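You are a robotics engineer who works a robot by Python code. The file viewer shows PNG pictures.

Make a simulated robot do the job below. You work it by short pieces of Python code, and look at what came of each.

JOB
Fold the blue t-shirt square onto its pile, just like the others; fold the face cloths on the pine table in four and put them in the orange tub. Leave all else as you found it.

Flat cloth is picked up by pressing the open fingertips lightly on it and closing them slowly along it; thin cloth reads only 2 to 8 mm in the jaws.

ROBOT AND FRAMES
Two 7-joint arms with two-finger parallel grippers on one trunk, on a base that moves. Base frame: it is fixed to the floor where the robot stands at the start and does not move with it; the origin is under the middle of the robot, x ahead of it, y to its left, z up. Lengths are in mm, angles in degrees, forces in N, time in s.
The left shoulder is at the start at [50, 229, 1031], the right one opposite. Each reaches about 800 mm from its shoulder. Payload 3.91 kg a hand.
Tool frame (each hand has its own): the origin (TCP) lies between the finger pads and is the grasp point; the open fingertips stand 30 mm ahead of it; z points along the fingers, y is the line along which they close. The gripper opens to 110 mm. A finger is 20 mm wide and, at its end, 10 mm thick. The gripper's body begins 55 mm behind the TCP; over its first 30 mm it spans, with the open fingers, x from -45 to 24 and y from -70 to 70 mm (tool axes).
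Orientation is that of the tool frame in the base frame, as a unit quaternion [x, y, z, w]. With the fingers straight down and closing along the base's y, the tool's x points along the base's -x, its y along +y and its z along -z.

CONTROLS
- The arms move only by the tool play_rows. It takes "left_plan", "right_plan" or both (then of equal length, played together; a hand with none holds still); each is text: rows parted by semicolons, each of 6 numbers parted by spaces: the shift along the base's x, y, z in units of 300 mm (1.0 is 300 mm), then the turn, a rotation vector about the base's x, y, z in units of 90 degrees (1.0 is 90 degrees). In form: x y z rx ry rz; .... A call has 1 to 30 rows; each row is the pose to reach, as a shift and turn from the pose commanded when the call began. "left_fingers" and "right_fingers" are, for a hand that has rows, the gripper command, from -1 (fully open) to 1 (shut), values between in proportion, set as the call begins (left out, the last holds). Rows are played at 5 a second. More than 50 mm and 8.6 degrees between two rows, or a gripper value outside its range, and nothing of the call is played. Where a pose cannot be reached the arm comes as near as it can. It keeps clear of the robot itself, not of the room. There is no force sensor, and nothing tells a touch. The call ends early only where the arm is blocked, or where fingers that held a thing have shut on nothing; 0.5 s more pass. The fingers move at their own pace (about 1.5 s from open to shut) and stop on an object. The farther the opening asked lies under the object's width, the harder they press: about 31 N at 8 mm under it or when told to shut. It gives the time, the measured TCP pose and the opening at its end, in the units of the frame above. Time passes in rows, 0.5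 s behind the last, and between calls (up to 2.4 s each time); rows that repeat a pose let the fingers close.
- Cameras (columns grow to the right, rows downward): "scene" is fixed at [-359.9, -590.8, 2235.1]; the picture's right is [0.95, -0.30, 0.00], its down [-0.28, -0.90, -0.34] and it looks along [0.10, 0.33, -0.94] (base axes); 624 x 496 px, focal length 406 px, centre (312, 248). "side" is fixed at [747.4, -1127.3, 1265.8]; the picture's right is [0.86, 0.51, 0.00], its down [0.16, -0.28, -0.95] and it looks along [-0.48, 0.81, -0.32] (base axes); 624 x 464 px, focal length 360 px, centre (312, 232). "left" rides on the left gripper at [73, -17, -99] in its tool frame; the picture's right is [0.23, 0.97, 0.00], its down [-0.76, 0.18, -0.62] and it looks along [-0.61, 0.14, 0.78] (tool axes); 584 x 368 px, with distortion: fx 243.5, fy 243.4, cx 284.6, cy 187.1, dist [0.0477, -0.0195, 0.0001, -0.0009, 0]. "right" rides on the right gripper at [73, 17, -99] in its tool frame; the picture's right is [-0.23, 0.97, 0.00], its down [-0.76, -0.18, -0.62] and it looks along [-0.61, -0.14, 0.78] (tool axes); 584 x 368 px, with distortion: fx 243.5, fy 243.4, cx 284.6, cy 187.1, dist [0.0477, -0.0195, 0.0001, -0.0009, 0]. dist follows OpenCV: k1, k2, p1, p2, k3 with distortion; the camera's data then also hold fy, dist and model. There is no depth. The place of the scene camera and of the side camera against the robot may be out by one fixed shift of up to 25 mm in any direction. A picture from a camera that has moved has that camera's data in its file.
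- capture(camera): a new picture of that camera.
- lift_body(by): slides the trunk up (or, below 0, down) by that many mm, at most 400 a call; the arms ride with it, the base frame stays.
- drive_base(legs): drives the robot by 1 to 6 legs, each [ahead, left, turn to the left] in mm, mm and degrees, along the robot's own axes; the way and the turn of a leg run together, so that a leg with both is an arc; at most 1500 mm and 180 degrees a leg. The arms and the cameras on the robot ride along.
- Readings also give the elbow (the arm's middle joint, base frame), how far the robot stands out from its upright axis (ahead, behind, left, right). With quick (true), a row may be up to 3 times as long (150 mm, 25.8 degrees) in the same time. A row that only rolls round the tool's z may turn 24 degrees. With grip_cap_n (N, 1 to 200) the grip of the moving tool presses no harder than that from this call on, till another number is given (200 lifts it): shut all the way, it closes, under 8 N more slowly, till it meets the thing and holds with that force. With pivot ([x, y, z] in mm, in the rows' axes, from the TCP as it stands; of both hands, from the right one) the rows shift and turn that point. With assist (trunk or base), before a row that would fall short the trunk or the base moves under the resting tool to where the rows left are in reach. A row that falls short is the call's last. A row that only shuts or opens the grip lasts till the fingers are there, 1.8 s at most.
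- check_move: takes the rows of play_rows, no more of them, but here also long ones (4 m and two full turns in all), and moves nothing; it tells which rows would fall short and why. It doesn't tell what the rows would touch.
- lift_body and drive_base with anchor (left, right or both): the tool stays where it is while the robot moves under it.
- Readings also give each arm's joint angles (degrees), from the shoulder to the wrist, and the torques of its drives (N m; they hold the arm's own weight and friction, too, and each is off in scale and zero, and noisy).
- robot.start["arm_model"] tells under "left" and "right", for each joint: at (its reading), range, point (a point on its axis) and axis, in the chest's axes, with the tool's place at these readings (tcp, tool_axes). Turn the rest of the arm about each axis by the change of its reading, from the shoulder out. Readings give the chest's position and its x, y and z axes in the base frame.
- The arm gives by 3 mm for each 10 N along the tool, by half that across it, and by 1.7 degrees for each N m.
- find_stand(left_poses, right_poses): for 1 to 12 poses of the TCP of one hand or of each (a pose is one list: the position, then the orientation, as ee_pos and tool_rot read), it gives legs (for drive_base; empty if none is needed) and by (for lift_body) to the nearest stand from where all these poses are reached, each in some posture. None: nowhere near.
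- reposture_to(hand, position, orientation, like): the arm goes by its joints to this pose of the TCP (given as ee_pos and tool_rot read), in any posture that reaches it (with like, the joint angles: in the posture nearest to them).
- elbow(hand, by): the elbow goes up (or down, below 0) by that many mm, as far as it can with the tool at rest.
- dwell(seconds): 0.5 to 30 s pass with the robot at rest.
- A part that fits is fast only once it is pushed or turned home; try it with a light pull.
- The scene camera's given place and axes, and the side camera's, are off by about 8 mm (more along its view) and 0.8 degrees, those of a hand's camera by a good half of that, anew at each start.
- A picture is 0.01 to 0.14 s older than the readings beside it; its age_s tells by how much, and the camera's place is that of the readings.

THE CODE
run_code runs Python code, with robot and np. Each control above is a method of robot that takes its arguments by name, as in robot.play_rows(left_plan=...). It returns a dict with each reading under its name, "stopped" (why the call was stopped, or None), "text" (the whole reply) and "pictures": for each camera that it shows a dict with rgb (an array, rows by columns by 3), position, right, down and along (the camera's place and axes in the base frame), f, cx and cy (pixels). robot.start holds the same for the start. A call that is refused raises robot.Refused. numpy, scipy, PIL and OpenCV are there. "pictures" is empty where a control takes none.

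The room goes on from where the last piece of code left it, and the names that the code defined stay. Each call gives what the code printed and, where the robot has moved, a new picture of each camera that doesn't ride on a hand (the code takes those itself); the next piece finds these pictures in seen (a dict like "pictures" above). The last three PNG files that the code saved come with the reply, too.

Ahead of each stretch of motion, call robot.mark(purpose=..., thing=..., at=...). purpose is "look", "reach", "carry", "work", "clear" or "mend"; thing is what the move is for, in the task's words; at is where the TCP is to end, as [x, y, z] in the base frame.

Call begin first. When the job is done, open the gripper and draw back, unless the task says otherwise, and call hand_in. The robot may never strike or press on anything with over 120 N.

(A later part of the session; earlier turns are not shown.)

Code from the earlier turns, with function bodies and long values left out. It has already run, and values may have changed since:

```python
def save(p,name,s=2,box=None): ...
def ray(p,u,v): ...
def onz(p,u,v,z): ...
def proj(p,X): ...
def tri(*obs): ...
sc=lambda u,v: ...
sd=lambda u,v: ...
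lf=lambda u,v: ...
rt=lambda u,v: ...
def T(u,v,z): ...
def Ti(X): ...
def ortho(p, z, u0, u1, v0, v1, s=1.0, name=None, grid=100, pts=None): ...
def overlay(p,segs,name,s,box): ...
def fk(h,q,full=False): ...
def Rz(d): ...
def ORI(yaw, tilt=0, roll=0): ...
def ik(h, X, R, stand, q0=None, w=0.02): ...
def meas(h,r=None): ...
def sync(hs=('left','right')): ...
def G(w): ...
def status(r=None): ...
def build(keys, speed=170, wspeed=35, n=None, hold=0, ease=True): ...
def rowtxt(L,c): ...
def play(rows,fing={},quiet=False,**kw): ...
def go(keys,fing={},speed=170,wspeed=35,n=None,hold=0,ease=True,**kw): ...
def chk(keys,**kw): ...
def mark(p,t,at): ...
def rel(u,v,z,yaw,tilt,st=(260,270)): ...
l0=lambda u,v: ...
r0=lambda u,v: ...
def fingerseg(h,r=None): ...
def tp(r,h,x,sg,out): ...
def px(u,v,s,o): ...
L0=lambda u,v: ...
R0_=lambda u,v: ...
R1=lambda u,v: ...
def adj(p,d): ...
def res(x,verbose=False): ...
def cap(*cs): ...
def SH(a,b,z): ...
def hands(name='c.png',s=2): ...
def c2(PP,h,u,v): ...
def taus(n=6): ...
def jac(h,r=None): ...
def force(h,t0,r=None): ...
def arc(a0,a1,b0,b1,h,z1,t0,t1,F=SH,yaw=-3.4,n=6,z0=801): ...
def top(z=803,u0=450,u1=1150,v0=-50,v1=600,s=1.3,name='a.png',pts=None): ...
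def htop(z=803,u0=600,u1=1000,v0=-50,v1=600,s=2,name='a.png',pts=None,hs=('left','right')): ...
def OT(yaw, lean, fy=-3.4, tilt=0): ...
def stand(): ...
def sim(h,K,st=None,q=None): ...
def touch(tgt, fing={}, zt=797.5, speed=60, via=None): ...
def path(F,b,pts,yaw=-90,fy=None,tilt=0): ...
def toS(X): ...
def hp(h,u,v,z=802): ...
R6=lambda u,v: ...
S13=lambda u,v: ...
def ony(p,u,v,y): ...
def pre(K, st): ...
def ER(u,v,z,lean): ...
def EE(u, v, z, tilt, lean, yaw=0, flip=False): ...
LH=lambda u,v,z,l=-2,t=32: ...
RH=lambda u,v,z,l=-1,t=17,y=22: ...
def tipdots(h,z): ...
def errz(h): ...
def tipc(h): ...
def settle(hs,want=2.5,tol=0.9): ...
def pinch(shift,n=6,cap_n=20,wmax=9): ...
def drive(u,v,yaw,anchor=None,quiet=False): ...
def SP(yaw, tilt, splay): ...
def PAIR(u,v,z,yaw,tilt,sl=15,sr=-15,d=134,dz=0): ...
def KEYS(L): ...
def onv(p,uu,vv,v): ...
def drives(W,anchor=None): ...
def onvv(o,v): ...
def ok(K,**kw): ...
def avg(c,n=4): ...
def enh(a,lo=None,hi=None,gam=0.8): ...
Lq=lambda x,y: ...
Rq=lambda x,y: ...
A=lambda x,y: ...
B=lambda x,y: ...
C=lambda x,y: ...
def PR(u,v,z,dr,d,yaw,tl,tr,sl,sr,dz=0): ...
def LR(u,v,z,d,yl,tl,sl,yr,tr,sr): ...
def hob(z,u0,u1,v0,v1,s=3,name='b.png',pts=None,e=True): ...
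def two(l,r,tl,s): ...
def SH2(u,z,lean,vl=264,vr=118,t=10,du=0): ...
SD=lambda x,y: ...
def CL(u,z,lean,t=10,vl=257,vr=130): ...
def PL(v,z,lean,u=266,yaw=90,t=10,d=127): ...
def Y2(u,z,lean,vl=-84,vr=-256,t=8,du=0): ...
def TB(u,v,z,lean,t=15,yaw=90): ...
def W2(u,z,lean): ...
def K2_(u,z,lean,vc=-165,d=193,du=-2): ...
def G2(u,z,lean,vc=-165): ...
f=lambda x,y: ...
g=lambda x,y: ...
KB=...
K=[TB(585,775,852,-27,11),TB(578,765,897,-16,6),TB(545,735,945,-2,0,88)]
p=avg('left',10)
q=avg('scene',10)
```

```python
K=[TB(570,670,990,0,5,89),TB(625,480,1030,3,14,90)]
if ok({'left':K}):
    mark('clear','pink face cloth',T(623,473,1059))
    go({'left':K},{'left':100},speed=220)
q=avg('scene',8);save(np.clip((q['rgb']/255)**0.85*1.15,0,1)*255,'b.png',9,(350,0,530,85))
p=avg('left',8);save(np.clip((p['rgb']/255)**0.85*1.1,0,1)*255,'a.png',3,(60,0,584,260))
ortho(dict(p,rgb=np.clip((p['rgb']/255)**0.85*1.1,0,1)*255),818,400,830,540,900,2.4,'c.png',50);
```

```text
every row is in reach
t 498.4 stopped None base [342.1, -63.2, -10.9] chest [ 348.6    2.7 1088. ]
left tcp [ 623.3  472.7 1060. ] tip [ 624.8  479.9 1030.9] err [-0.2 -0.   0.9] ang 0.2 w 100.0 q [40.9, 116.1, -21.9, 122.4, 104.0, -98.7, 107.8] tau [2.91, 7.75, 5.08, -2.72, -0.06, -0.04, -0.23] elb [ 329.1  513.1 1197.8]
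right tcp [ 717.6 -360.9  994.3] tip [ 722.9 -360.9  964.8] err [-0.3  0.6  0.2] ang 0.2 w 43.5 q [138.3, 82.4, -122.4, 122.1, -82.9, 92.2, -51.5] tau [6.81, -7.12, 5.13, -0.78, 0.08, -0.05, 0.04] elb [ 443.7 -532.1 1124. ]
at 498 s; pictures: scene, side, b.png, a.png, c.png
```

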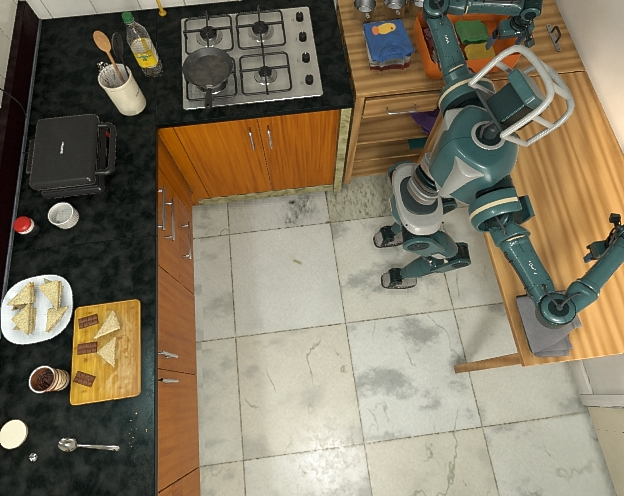

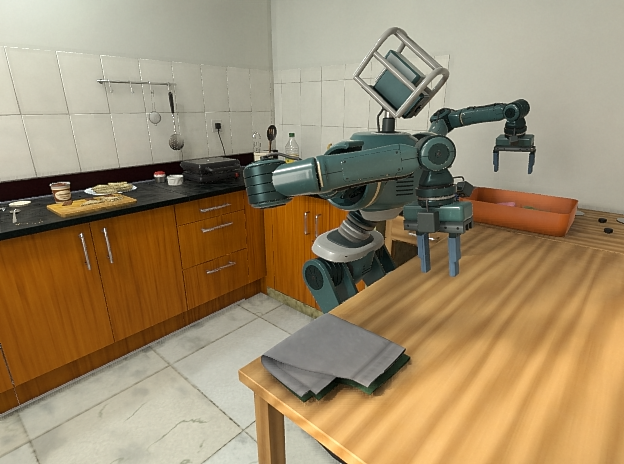

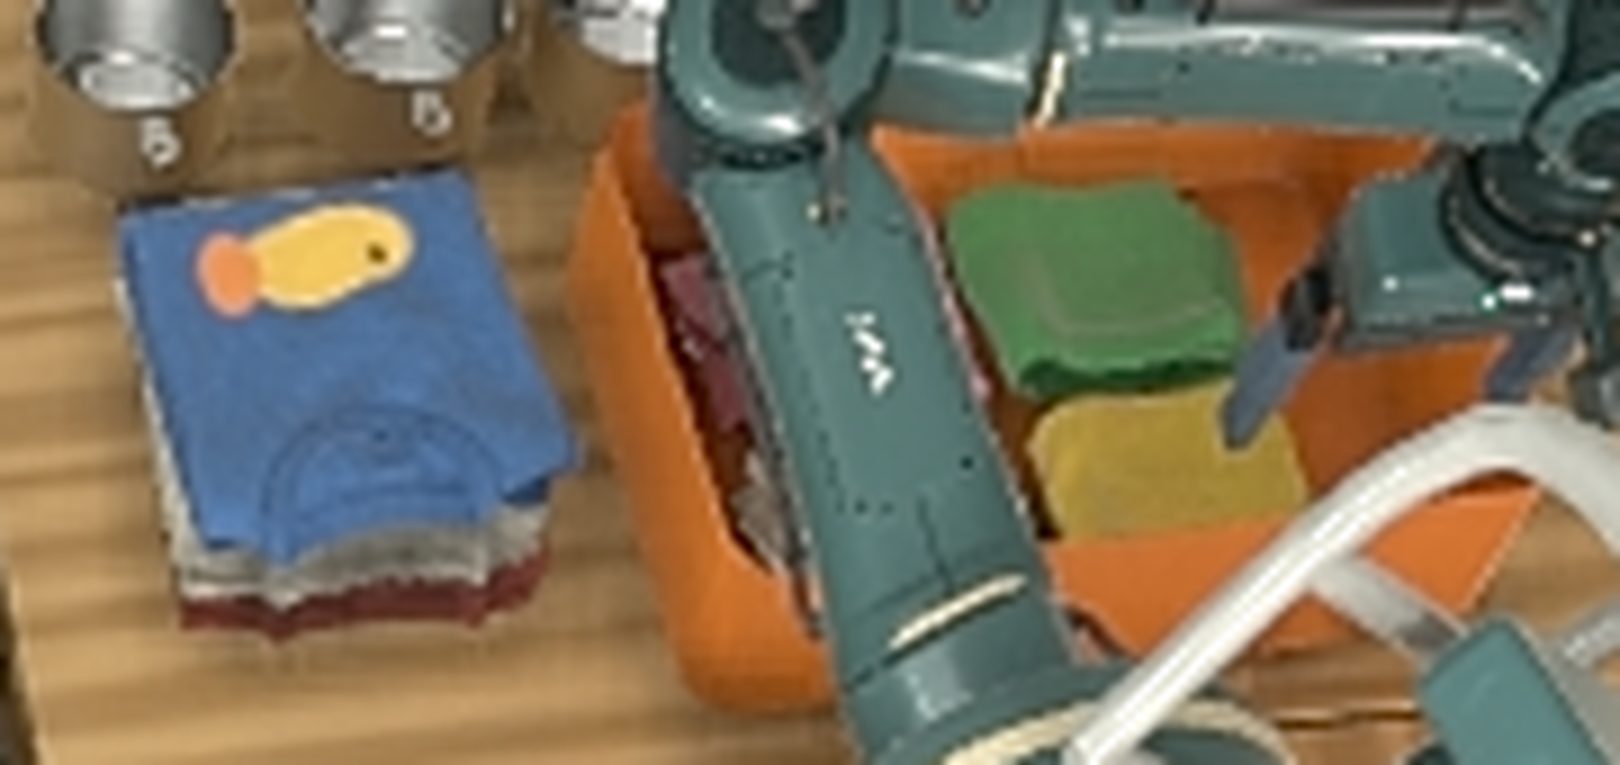

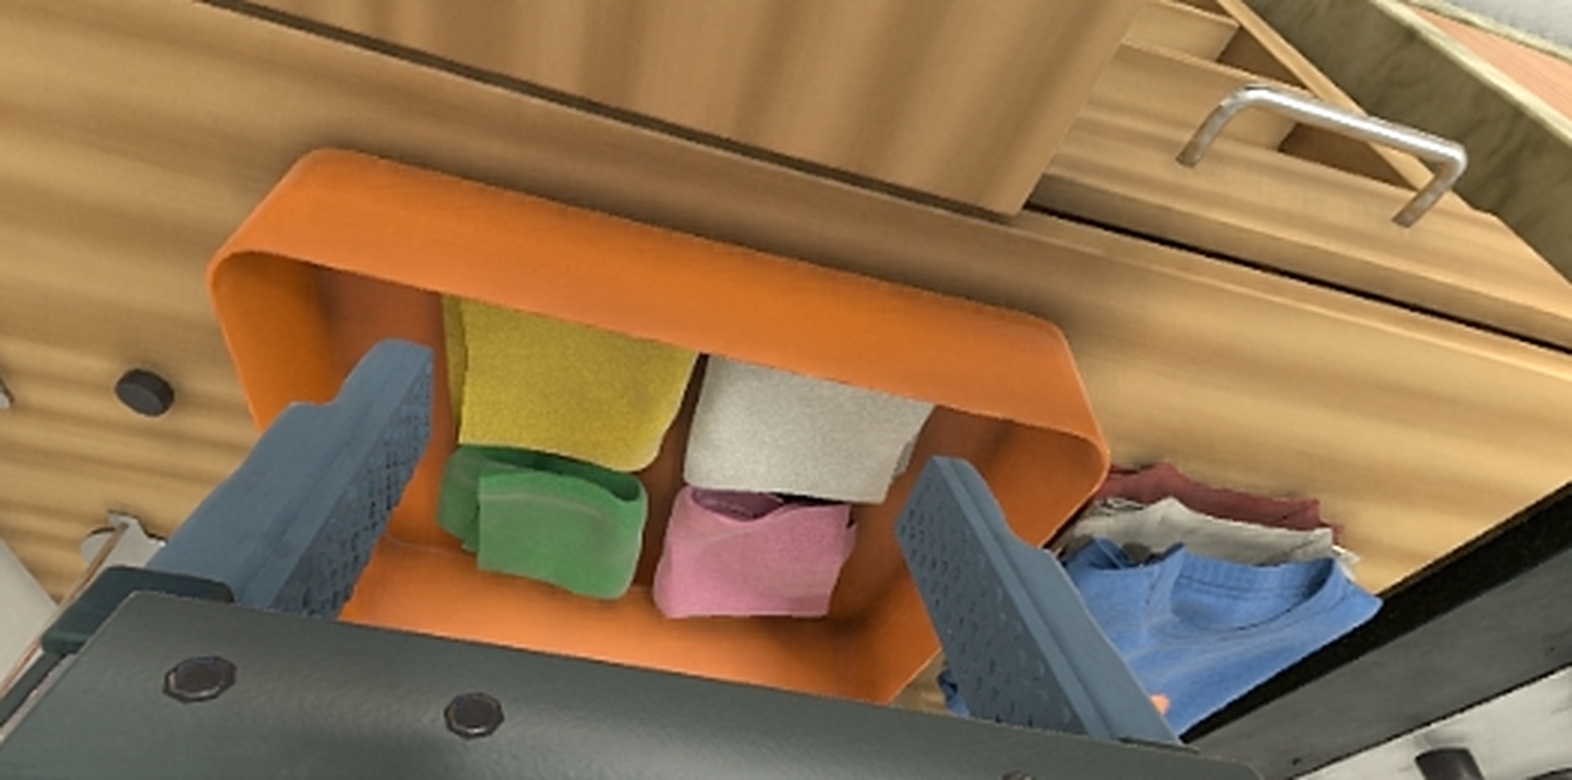

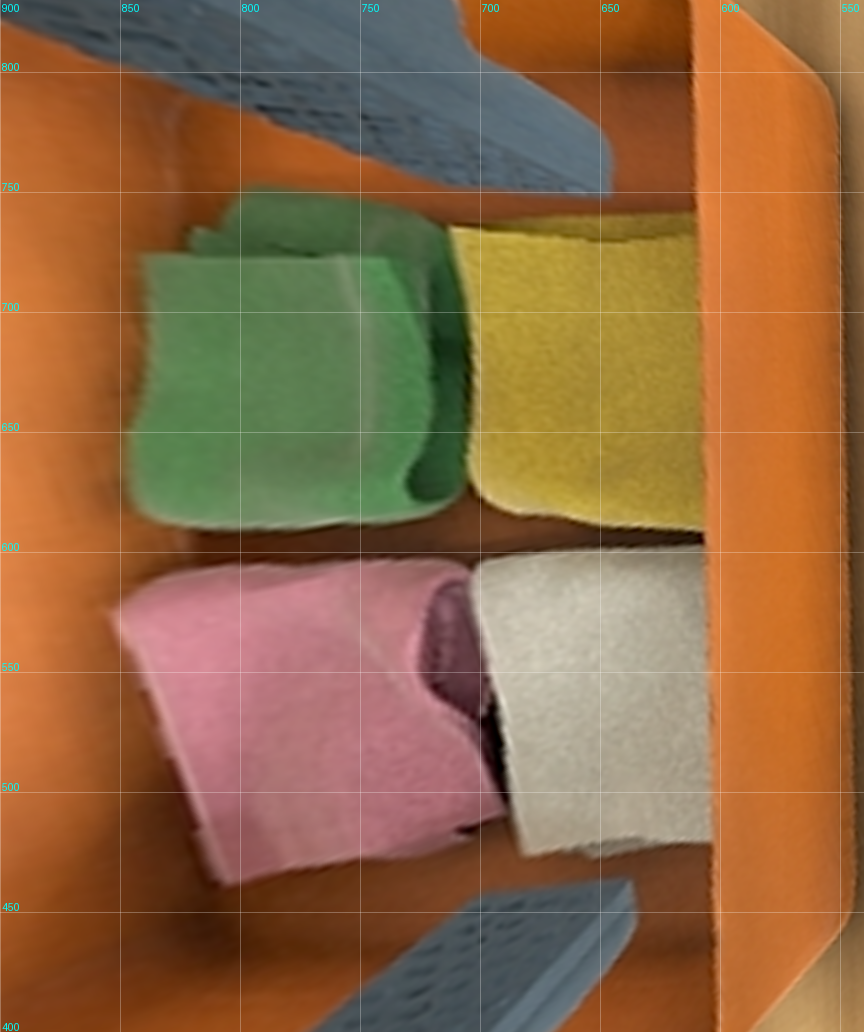

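```python
s0=robot.start['pictures'];q=avg('scene',3);s=avg('side',3)
save(np.hstack([s0['scene']['rgb'],q['rgb']]),'a.png',1.5);save(np.hstack([s0['side']['rgb'],s['rgb']]),'b.png',1.5)
save(np.vstack([np.asarray(s0['scene']['rgb'])[0:110,340:590],q['rgb'][0:110,340:590]]),'c.png',5)
```

```text
at 498 s; pictures: a.png, b.png, c.png
```

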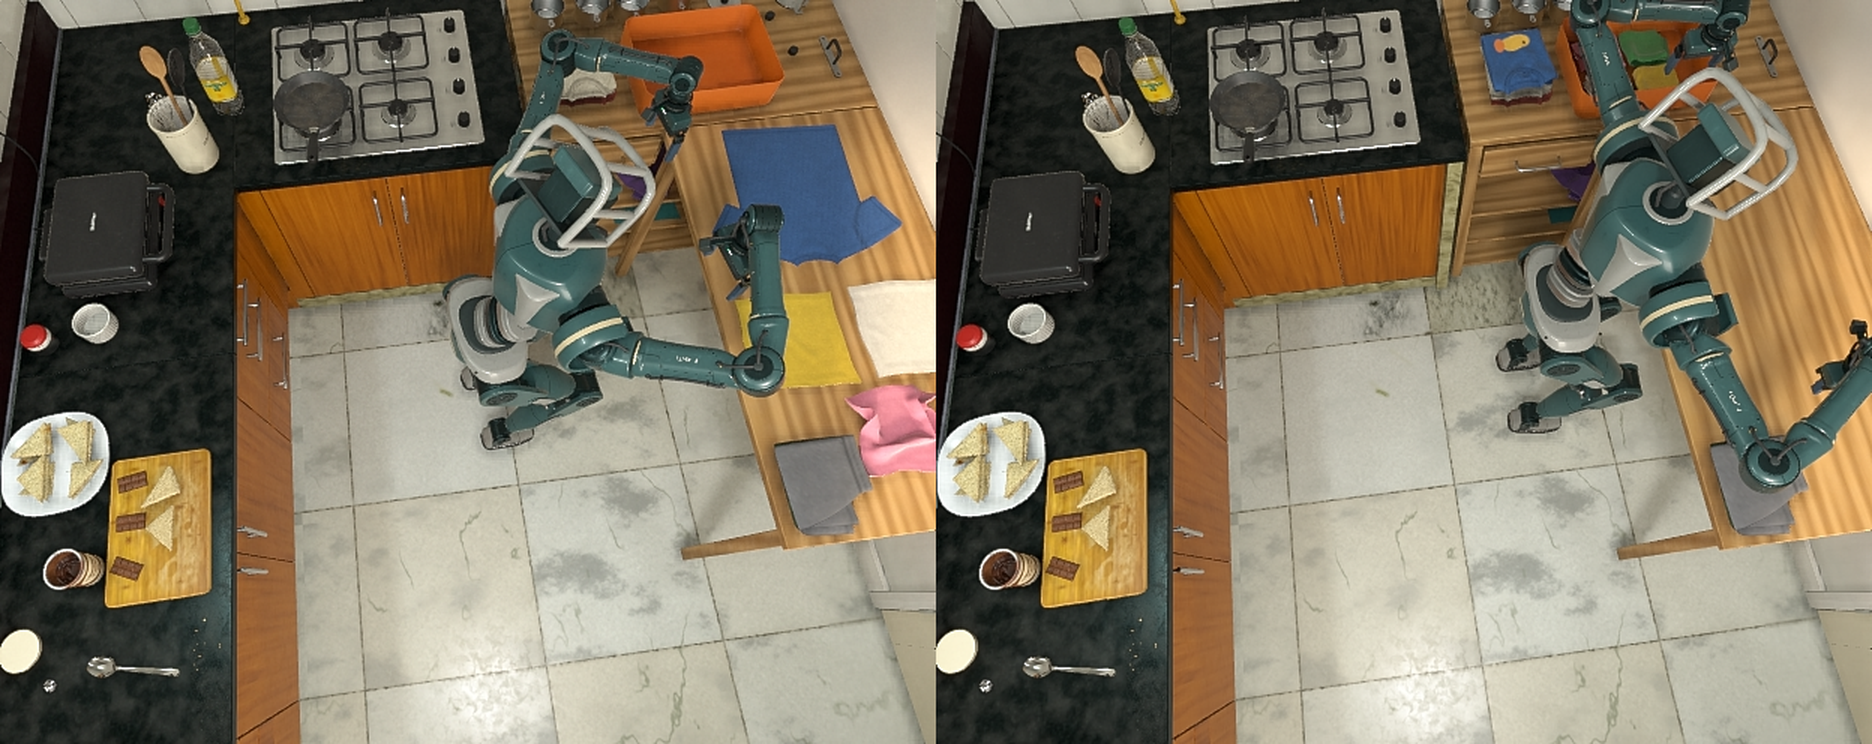

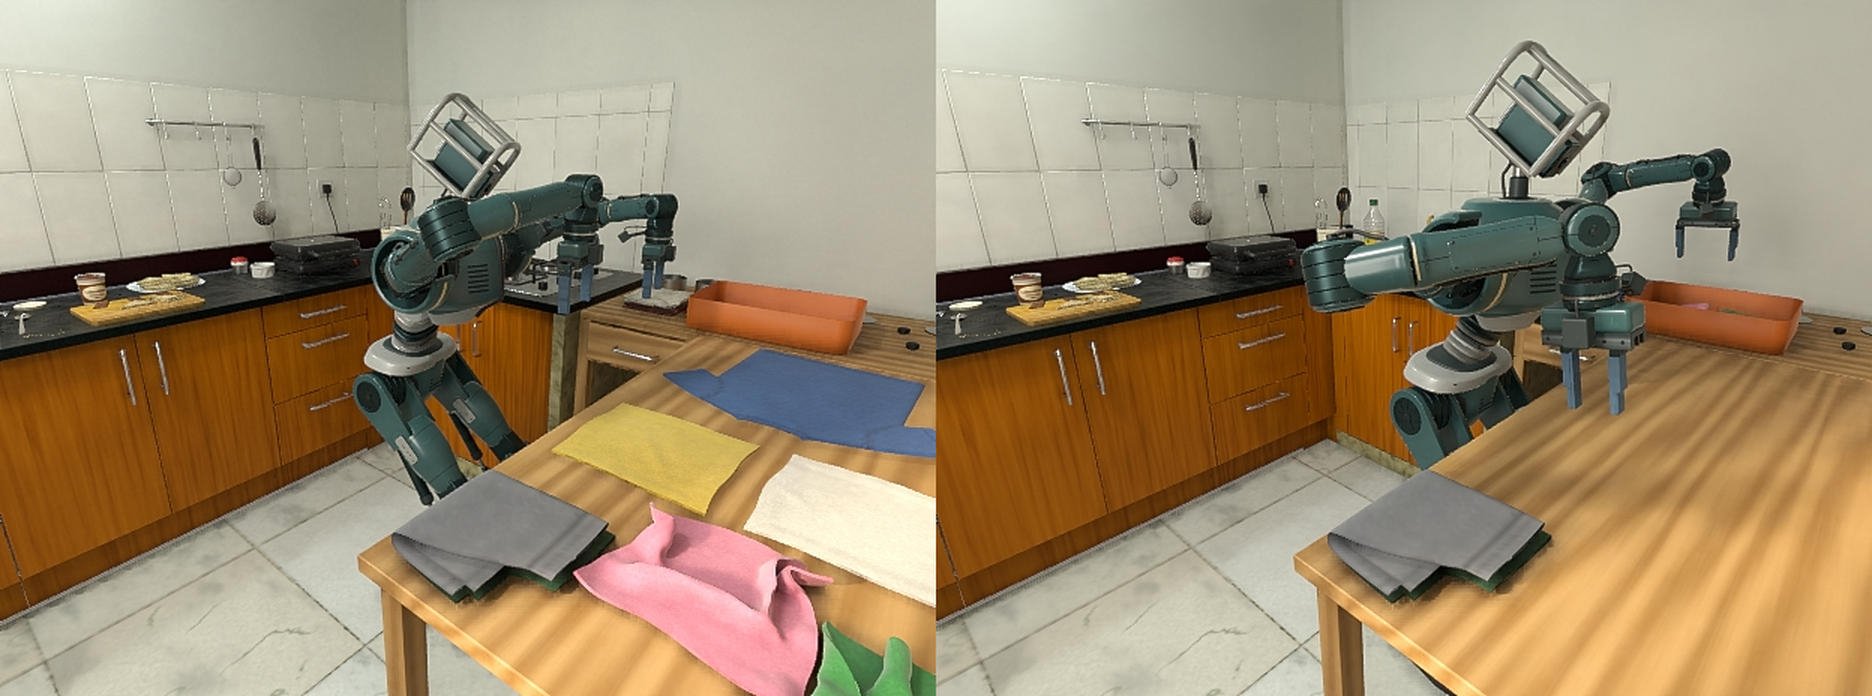

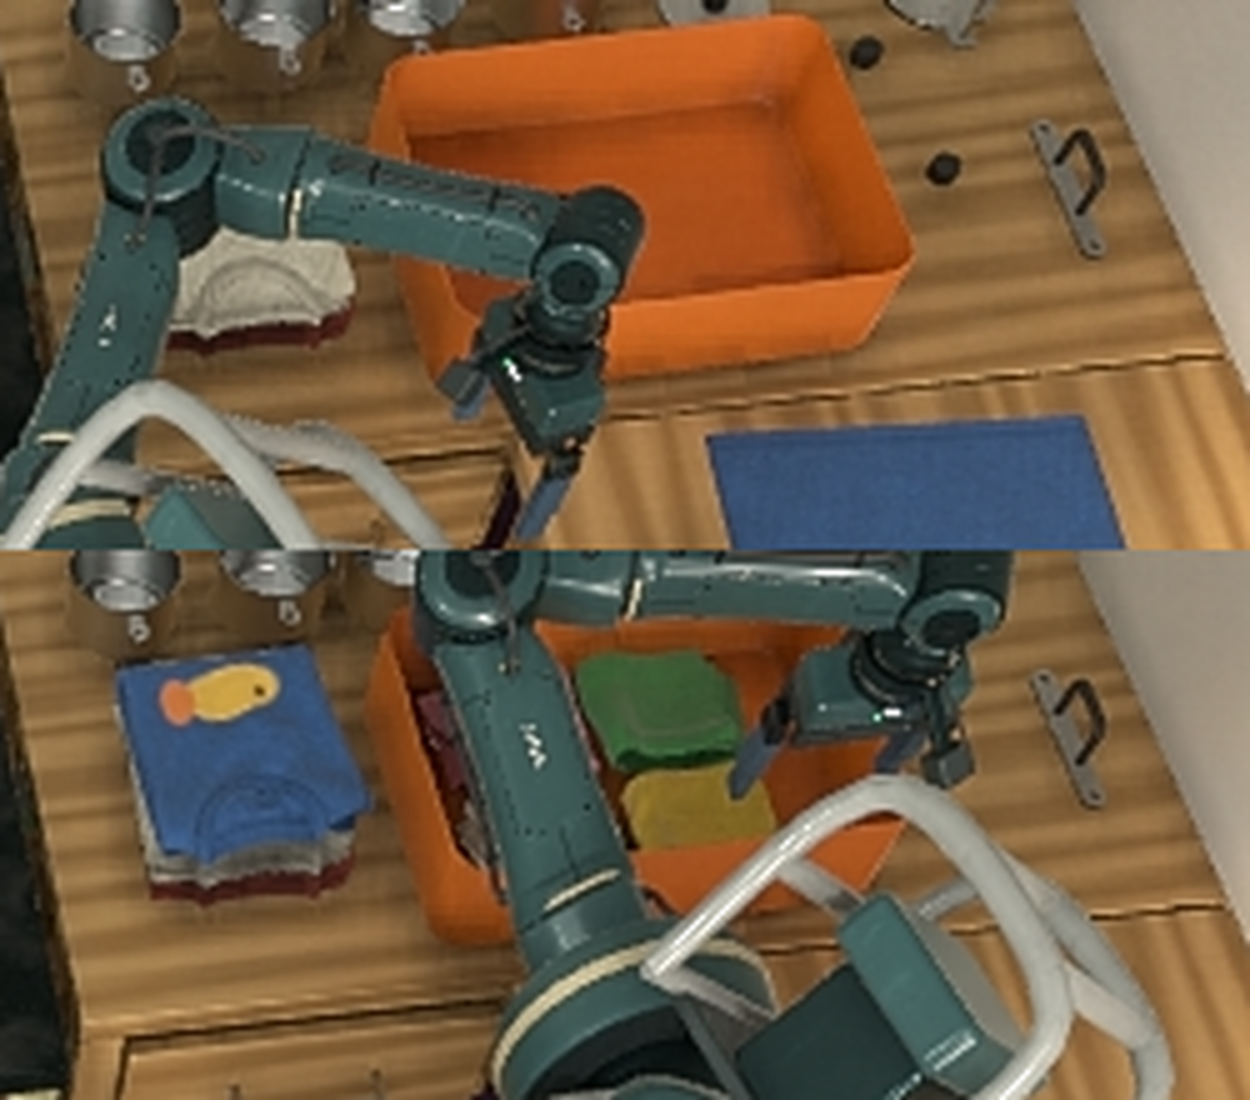

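Request:
hand_in()

```text
Handed in.
```

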